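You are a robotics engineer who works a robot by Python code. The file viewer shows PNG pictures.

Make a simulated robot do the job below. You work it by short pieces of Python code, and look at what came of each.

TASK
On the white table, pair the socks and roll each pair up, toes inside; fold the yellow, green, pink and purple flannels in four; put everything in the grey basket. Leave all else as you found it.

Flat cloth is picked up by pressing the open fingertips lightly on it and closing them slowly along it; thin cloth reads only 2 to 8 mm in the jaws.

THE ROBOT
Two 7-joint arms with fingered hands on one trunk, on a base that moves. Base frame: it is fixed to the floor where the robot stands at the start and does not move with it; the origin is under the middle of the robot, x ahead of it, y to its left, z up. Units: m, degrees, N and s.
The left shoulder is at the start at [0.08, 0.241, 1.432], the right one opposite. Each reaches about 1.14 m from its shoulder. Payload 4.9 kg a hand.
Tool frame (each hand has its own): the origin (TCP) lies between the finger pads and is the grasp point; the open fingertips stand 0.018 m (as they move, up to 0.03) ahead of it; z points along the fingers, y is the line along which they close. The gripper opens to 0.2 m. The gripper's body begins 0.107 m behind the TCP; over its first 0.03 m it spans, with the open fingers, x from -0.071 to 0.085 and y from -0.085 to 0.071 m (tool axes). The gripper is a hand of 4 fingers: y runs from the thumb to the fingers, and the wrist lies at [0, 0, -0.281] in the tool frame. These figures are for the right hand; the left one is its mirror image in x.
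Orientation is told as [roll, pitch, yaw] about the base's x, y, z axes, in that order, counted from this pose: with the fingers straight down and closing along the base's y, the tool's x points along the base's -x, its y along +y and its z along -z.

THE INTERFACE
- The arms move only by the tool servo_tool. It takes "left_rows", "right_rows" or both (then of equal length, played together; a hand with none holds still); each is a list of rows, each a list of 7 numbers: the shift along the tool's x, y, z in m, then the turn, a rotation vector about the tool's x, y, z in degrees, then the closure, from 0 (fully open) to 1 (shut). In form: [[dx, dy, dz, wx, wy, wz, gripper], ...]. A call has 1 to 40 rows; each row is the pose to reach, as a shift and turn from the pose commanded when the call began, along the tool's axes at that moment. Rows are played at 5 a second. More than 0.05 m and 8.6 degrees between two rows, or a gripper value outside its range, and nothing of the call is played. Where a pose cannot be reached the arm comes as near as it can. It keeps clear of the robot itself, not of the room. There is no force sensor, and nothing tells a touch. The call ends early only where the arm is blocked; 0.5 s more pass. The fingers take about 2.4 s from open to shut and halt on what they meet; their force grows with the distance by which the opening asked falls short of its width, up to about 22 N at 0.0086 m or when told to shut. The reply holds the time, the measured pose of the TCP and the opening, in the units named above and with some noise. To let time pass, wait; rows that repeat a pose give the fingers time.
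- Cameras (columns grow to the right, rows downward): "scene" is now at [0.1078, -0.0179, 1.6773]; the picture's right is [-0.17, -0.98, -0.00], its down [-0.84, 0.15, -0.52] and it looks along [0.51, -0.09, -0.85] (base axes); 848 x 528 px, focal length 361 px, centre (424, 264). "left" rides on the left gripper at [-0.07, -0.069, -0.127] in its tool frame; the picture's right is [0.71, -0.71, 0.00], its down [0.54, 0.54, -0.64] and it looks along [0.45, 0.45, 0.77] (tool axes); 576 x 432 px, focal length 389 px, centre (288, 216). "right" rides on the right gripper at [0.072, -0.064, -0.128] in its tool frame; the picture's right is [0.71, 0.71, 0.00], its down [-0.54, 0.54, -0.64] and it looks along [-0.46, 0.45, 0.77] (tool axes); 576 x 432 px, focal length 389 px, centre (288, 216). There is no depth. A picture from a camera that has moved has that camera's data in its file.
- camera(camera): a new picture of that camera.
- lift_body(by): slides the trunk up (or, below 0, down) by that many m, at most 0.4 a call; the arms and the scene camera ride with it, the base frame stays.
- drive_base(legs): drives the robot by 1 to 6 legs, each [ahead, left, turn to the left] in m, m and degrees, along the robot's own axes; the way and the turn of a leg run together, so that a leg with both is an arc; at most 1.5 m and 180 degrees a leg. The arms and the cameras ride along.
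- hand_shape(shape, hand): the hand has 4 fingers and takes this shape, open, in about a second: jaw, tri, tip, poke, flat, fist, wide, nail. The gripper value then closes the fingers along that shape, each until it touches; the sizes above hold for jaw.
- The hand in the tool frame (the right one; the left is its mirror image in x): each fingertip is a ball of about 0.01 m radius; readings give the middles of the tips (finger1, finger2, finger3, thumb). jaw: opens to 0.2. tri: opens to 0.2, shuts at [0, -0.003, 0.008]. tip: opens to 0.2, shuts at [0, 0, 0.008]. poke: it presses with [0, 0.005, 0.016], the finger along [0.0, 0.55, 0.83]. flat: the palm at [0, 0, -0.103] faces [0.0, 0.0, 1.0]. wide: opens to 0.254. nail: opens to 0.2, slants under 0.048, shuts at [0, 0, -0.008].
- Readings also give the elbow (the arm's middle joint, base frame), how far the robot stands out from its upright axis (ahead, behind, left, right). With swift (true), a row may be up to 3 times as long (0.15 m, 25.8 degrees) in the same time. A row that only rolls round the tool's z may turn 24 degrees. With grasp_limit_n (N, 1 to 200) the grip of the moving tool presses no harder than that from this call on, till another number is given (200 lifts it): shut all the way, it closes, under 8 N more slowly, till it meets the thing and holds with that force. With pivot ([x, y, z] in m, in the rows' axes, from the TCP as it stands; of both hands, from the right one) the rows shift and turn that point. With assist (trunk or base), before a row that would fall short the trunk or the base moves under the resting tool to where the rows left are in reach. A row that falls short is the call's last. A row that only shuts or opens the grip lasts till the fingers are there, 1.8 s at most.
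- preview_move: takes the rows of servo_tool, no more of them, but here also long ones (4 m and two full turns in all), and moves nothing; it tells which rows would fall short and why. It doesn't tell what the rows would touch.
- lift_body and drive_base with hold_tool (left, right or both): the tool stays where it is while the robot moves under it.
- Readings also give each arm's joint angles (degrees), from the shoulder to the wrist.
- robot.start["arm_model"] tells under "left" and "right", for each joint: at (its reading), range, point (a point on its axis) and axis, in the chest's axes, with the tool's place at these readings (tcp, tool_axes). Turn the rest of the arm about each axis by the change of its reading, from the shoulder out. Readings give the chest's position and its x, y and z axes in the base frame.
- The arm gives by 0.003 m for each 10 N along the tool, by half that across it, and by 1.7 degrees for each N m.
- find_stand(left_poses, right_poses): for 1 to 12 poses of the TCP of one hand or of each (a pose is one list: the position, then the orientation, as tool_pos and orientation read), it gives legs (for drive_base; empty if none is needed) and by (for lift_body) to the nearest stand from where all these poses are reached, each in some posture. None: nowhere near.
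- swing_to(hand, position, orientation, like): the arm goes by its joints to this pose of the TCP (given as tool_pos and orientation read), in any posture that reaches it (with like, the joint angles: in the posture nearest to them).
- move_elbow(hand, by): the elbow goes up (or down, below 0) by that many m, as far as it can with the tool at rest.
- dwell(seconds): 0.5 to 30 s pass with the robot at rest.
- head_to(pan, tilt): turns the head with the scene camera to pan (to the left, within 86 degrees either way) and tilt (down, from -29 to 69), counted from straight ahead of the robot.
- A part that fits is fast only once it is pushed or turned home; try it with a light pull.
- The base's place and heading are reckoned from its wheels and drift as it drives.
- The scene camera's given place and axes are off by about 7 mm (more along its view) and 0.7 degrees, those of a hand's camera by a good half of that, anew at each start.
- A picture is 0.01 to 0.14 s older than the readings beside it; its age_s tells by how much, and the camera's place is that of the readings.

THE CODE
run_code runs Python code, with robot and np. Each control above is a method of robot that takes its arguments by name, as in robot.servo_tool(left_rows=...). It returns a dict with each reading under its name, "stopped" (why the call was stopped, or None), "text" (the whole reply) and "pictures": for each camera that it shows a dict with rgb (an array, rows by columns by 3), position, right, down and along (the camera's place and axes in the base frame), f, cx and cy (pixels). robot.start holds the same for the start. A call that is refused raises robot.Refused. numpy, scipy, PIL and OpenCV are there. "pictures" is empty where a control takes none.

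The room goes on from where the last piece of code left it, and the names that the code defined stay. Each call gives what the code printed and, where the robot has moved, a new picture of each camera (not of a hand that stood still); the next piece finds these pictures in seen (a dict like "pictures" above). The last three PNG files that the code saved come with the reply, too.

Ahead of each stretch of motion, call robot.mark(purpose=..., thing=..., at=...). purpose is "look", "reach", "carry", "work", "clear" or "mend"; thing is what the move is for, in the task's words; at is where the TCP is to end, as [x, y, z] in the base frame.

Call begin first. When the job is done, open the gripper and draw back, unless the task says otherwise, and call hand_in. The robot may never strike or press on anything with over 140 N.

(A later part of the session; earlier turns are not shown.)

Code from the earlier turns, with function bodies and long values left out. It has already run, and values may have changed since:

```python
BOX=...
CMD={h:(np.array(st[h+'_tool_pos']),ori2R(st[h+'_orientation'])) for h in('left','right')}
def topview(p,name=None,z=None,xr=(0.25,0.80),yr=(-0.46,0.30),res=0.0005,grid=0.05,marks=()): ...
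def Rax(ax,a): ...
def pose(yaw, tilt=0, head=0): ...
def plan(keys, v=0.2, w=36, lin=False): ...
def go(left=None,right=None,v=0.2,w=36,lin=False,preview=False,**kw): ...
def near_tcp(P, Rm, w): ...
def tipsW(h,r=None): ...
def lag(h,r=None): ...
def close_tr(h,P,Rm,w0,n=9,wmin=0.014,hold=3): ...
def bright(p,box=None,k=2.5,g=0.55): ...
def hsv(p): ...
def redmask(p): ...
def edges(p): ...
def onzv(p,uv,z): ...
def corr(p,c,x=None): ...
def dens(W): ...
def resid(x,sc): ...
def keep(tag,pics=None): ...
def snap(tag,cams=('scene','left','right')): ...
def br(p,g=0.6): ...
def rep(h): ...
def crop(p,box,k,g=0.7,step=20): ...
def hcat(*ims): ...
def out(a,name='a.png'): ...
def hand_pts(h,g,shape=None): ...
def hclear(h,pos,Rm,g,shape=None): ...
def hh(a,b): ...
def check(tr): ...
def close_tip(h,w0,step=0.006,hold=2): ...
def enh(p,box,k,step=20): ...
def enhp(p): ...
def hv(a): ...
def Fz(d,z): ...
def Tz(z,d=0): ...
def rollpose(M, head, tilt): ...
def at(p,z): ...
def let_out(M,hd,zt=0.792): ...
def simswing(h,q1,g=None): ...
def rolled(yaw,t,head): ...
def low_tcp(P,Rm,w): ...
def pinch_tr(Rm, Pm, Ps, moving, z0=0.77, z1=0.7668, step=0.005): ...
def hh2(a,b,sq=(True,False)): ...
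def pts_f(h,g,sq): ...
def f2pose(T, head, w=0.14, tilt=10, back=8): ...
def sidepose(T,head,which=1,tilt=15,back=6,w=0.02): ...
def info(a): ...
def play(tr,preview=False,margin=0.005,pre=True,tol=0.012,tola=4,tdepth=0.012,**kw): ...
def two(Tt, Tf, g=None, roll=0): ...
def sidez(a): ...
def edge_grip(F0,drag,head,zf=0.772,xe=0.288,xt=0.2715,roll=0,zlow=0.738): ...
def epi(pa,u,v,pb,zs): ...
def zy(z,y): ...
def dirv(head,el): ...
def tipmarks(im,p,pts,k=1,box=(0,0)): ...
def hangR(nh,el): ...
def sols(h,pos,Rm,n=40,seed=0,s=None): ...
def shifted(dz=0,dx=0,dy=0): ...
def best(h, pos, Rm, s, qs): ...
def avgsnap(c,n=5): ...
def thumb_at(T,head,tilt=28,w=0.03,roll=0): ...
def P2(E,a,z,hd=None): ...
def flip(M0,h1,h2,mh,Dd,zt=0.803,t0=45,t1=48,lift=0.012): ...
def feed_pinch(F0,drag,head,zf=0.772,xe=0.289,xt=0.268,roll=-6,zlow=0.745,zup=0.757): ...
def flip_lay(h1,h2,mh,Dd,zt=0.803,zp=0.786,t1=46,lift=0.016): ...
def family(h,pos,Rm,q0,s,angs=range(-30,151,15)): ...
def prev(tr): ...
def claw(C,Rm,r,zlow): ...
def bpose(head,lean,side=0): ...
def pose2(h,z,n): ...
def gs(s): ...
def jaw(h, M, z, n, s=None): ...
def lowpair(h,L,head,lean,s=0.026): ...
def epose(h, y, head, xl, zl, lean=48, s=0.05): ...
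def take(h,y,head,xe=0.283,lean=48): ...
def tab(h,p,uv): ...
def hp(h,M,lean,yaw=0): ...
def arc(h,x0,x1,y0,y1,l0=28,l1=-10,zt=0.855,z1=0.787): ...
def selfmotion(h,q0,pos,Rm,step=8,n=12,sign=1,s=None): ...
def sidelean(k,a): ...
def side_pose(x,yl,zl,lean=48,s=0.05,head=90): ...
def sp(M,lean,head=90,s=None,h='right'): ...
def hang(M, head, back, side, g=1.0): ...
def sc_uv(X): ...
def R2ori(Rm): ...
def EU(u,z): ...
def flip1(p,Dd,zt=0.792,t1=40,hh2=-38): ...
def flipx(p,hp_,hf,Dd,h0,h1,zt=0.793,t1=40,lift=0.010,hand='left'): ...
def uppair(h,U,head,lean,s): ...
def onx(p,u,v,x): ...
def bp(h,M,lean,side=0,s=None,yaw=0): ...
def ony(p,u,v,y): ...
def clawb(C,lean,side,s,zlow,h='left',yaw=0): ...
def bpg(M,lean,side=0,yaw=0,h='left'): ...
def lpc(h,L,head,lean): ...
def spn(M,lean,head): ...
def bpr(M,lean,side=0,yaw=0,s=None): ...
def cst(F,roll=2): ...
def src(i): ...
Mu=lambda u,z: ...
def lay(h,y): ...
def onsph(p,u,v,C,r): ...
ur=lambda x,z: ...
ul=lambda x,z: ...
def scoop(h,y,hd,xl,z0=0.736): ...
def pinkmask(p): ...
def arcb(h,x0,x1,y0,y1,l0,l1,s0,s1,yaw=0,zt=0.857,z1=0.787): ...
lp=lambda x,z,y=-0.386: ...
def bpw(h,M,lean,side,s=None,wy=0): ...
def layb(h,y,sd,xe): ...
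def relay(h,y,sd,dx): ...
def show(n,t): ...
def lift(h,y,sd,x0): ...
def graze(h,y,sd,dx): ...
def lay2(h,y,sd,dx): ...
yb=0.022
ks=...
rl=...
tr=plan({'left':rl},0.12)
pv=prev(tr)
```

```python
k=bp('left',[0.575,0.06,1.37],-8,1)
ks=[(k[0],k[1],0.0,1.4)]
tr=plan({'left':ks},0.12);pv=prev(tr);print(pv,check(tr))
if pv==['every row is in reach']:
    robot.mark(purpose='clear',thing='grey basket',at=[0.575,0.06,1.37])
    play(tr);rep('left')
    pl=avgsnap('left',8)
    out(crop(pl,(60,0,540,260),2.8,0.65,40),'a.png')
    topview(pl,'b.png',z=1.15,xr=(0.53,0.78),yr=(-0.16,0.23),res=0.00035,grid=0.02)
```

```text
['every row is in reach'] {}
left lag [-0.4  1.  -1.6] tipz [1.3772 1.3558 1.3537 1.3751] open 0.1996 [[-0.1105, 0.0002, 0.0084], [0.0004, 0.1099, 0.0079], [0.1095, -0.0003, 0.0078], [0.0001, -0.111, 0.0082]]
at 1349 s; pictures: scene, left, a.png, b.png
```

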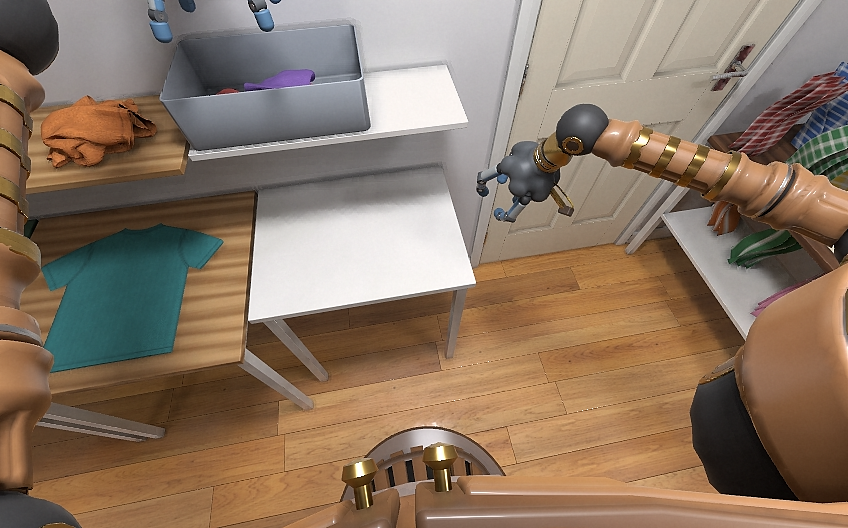

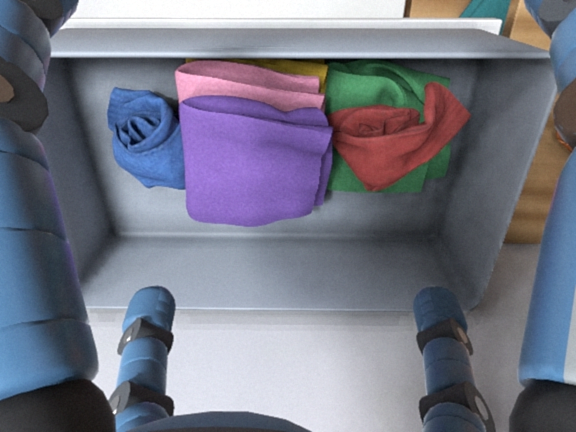

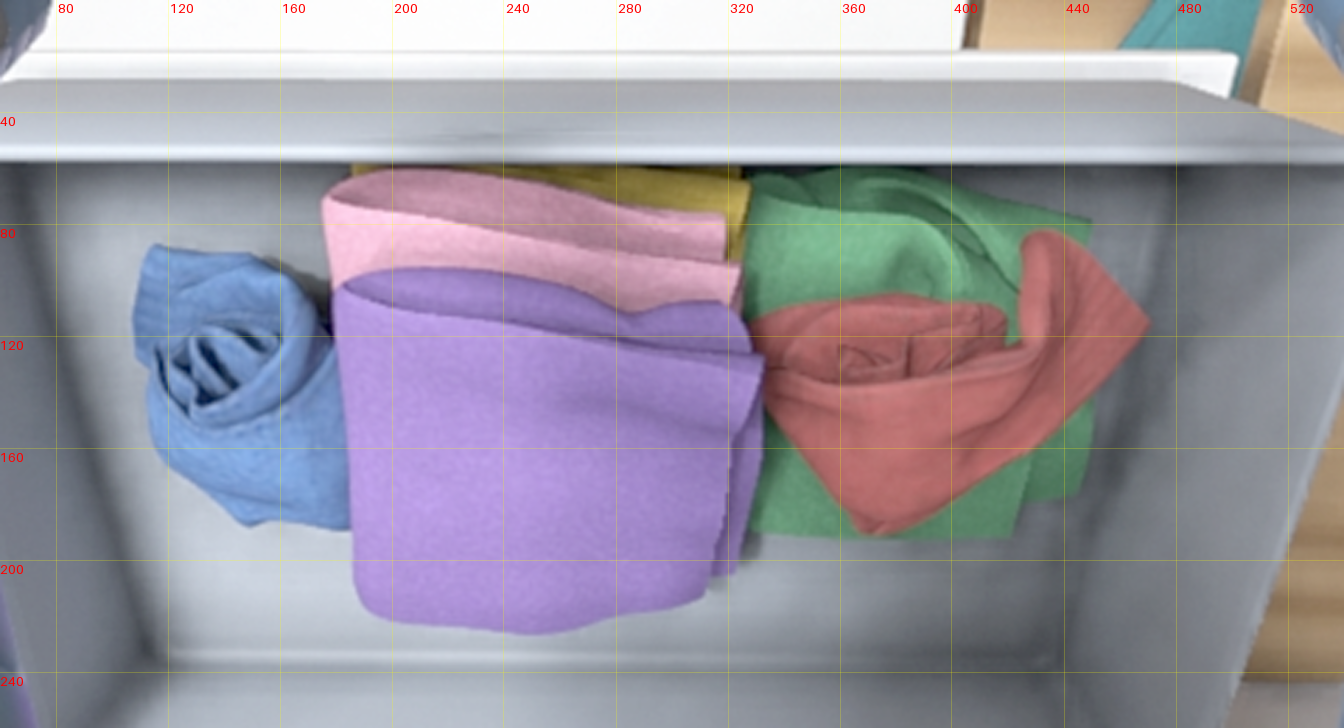

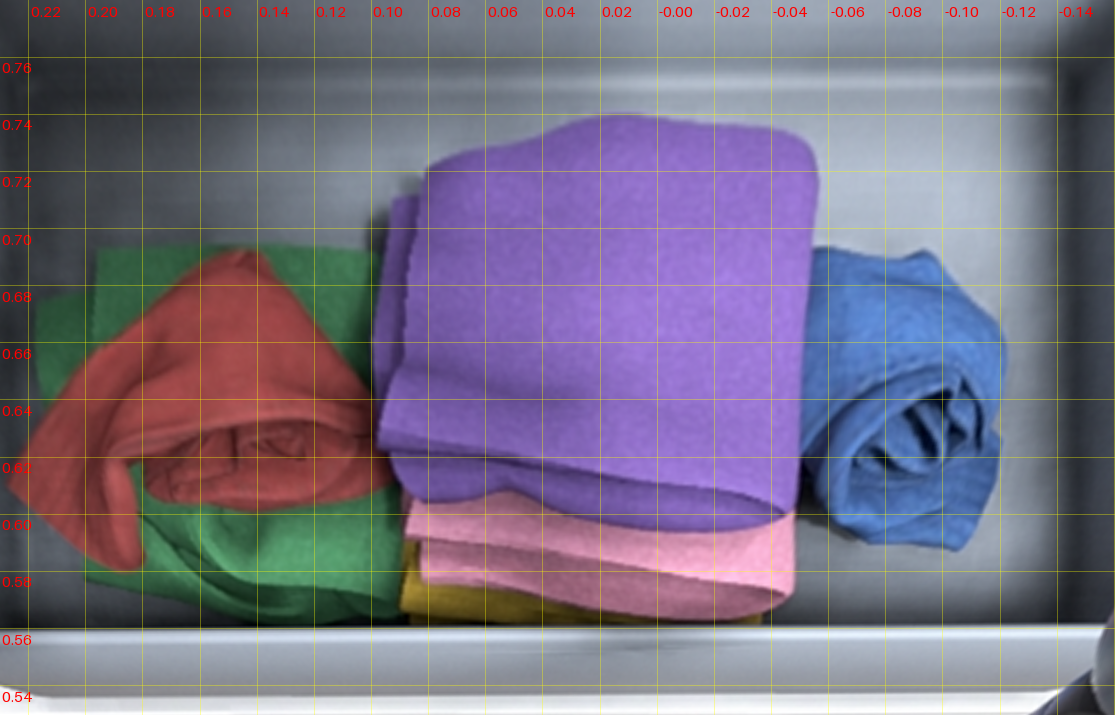

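```python
pl=avgsnap('left',16)
out(crop(pl,(310,45,490,205),6.5,0.7,20),'a.png')
print(pl['position'])
idx=[]
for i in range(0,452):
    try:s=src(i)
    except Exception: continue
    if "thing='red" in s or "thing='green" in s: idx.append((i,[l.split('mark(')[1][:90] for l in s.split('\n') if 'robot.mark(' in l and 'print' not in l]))
for x in idx[-25:]: print(x)
```

```text
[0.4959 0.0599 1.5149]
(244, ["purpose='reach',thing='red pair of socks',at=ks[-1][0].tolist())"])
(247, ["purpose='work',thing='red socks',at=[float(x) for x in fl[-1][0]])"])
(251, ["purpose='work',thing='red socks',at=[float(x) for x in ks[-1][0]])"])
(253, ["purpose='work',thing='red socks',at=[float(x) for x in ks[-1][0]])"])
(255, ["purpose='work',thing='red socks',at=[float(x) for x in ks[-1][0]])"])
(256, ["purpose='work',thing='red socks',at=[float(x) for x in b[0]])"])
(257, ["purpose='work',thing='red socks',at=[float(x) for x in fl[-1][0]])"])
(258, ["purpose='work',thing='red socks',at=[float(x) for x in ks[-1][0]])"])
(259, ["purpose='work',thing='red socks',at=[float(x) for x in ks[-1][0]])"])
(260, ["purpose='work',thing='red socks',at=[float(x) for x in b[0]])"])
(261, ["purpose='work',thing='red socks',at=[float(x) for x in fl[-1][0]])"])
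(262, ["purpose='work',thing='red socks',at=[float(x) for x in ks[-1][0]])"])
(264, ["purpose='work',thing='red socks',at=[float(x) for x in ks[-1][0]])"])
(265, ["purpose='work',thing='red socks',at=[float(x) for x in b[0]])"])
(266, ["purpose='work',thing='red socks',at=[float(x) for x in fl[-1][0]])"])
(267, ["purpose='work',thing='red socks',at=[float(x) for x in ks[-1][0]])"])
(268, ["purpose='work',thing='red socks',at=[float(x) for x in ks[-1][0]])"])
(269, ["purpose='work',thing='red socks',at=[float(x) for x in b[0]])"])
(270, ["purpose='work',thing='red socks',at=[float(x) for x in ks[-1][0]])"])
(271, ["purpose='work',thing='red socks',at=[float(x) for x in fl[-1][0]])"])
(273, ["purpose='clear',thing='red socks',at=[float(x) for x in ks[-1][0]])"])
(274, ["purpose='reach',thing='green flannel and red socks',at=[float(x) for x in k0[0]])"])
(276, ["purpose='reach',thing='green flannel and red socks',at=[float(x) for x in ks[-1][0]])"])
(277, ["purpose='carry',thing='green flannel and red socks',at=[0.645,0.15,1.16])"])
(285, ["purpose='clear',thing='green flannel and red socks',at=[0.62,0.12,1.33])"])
at 1349 s; pictures: a.png
```

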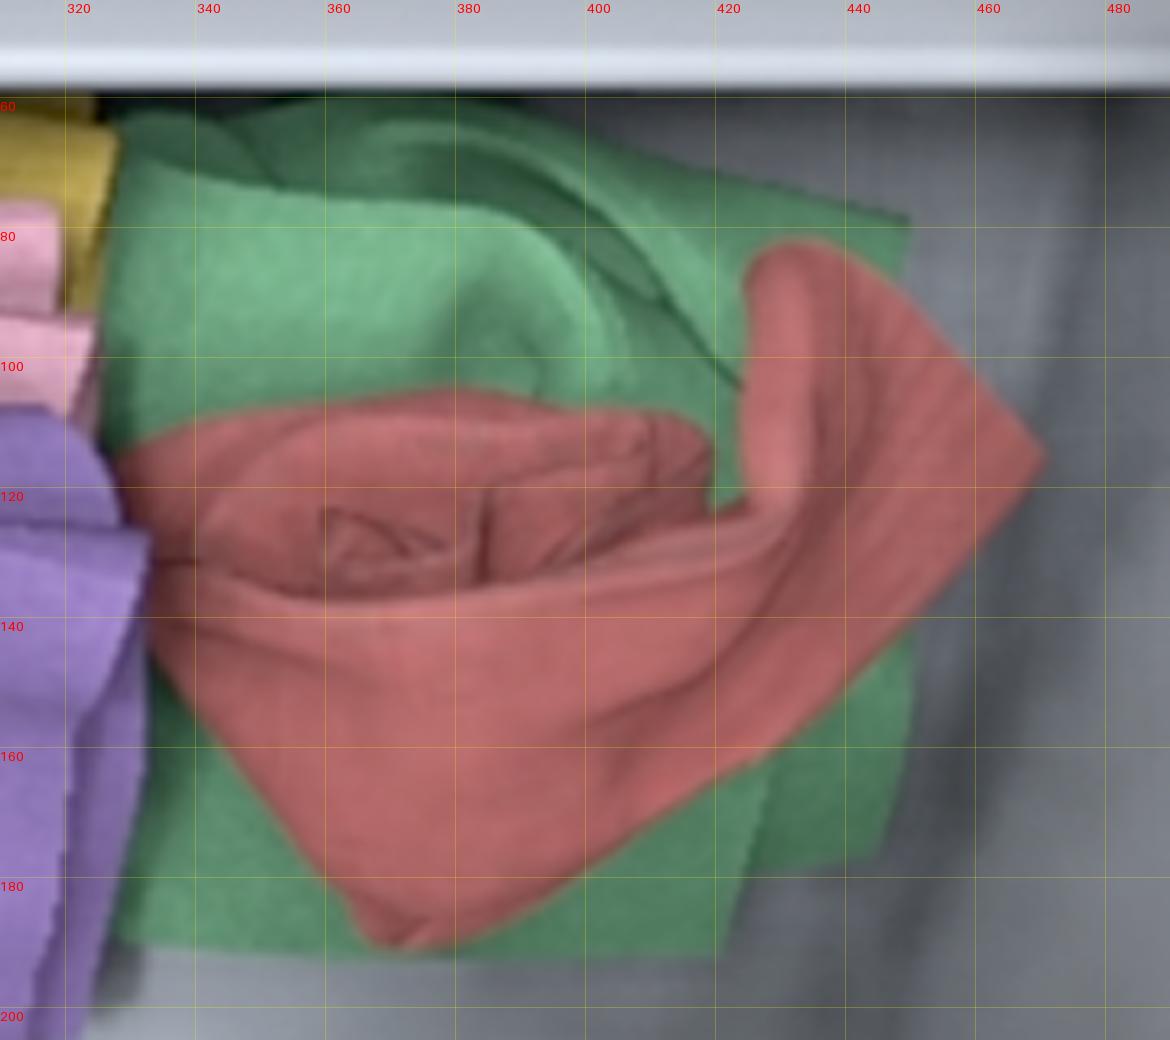

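```python
k=bp('left',[0.36,0.12,1.36],8,4)
P,Rm=CMD['right']
tr=plan({'left':[(k[0],k[1],0.0)],'right':[(P+[-0.03,-0.02,0.02],Rm,0.0,1.6)]},0.15);pv=prev(tr);print(pv,check(tr))
if pv==['every row is in reach']:
    robot.mark(purpose='clear',thing='grey basket',at=[0.36,0.12,1.36])
    play(tr);rep('left');rep('right')
    ps=avgsnap('scene',6);out(bright(ps,None,1.6,0.85),'a.png')
```

```text
['every row is in reach'] {}
left lag [-0.7  2.5 -0.9] tipz [1.3505 1.3726 1.3614 1.3395] open 0.1996 [[-0.1105, 0.0002, 0.0084], [0.0004, 0.1099, 0.0079], [0.1095, -0.0003, 0.0078], [0.0003, -0.1105, 0.0081]]
right lag [-0.3  1.4  0.4] tipz [1.0004 1.0663 1.066  1.0006] open 0.1993 [[0.1096, 0.0, 0.0077], [0.0006, 0.1094, 0.0075], [-0.1099, 0.0, 0.0081], [-0.0003, -0.1103, 0.0073]]
at 1352 s; pictures: scene, right, left, a.png
```

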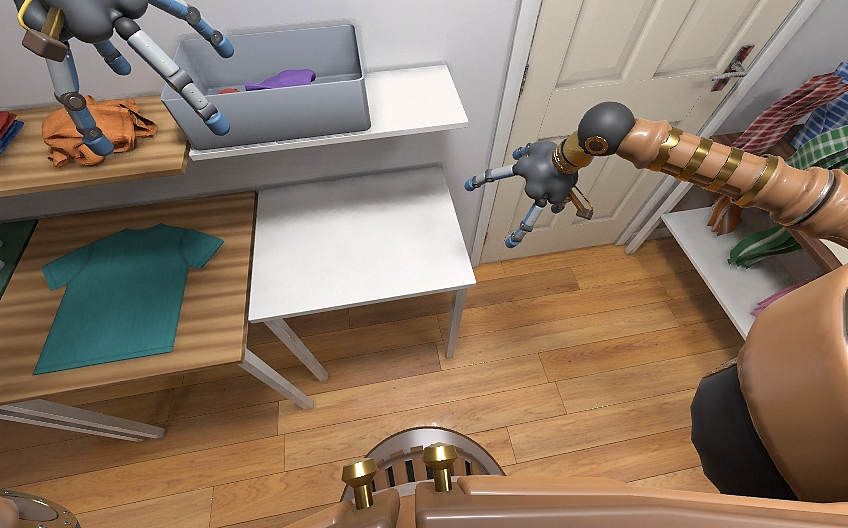

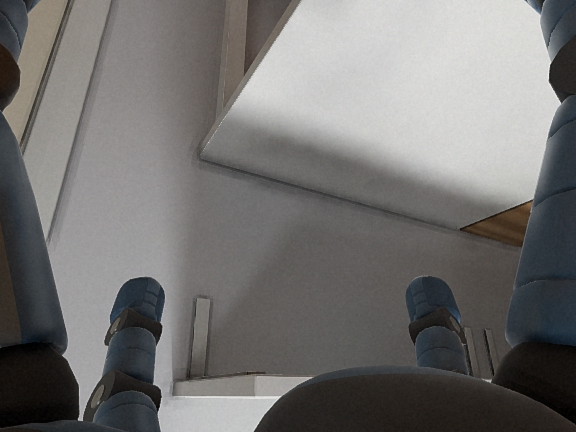

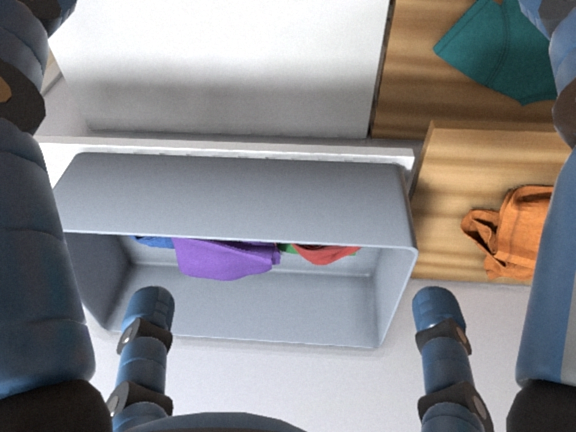

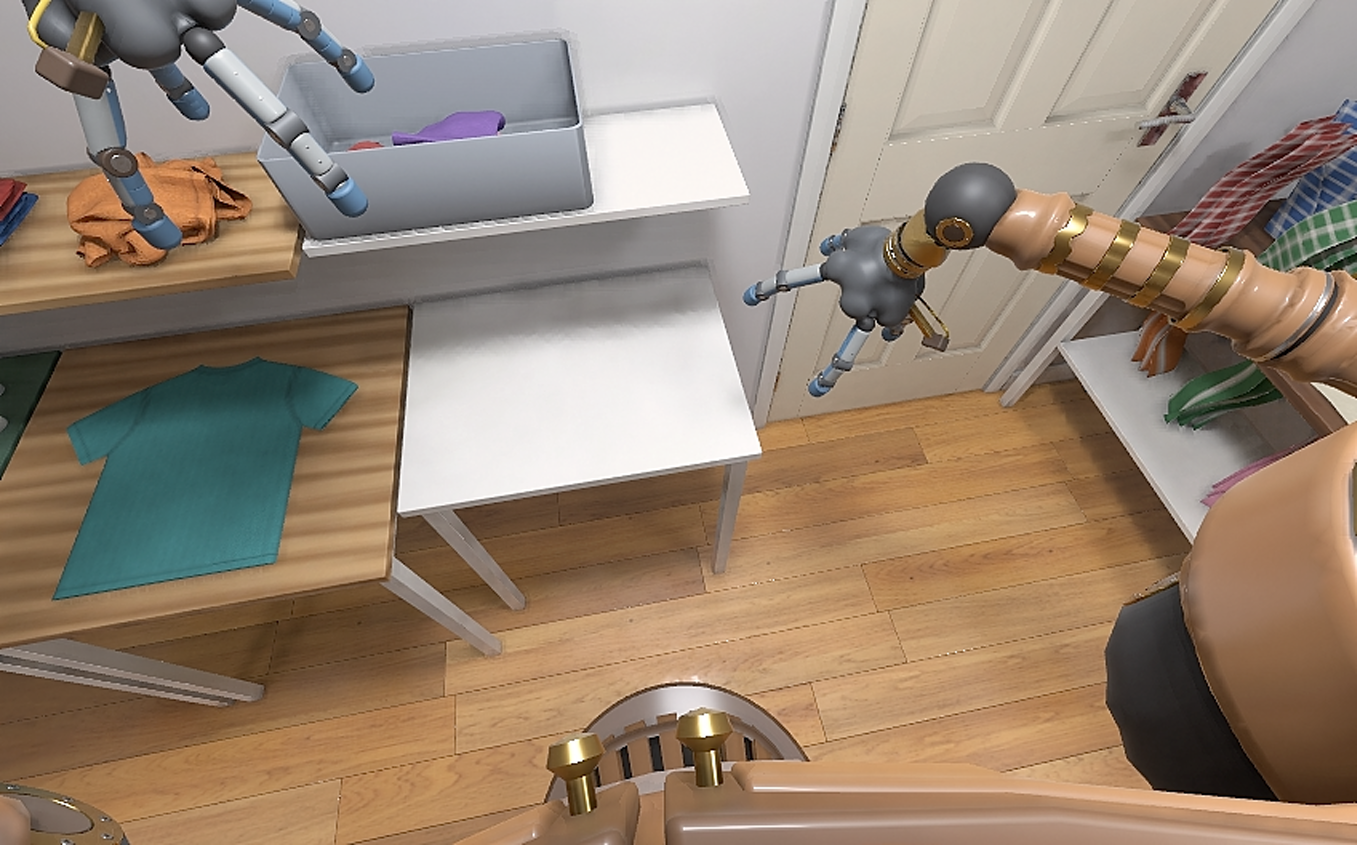

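Request:
hand_in()

```text
Handed in.
```

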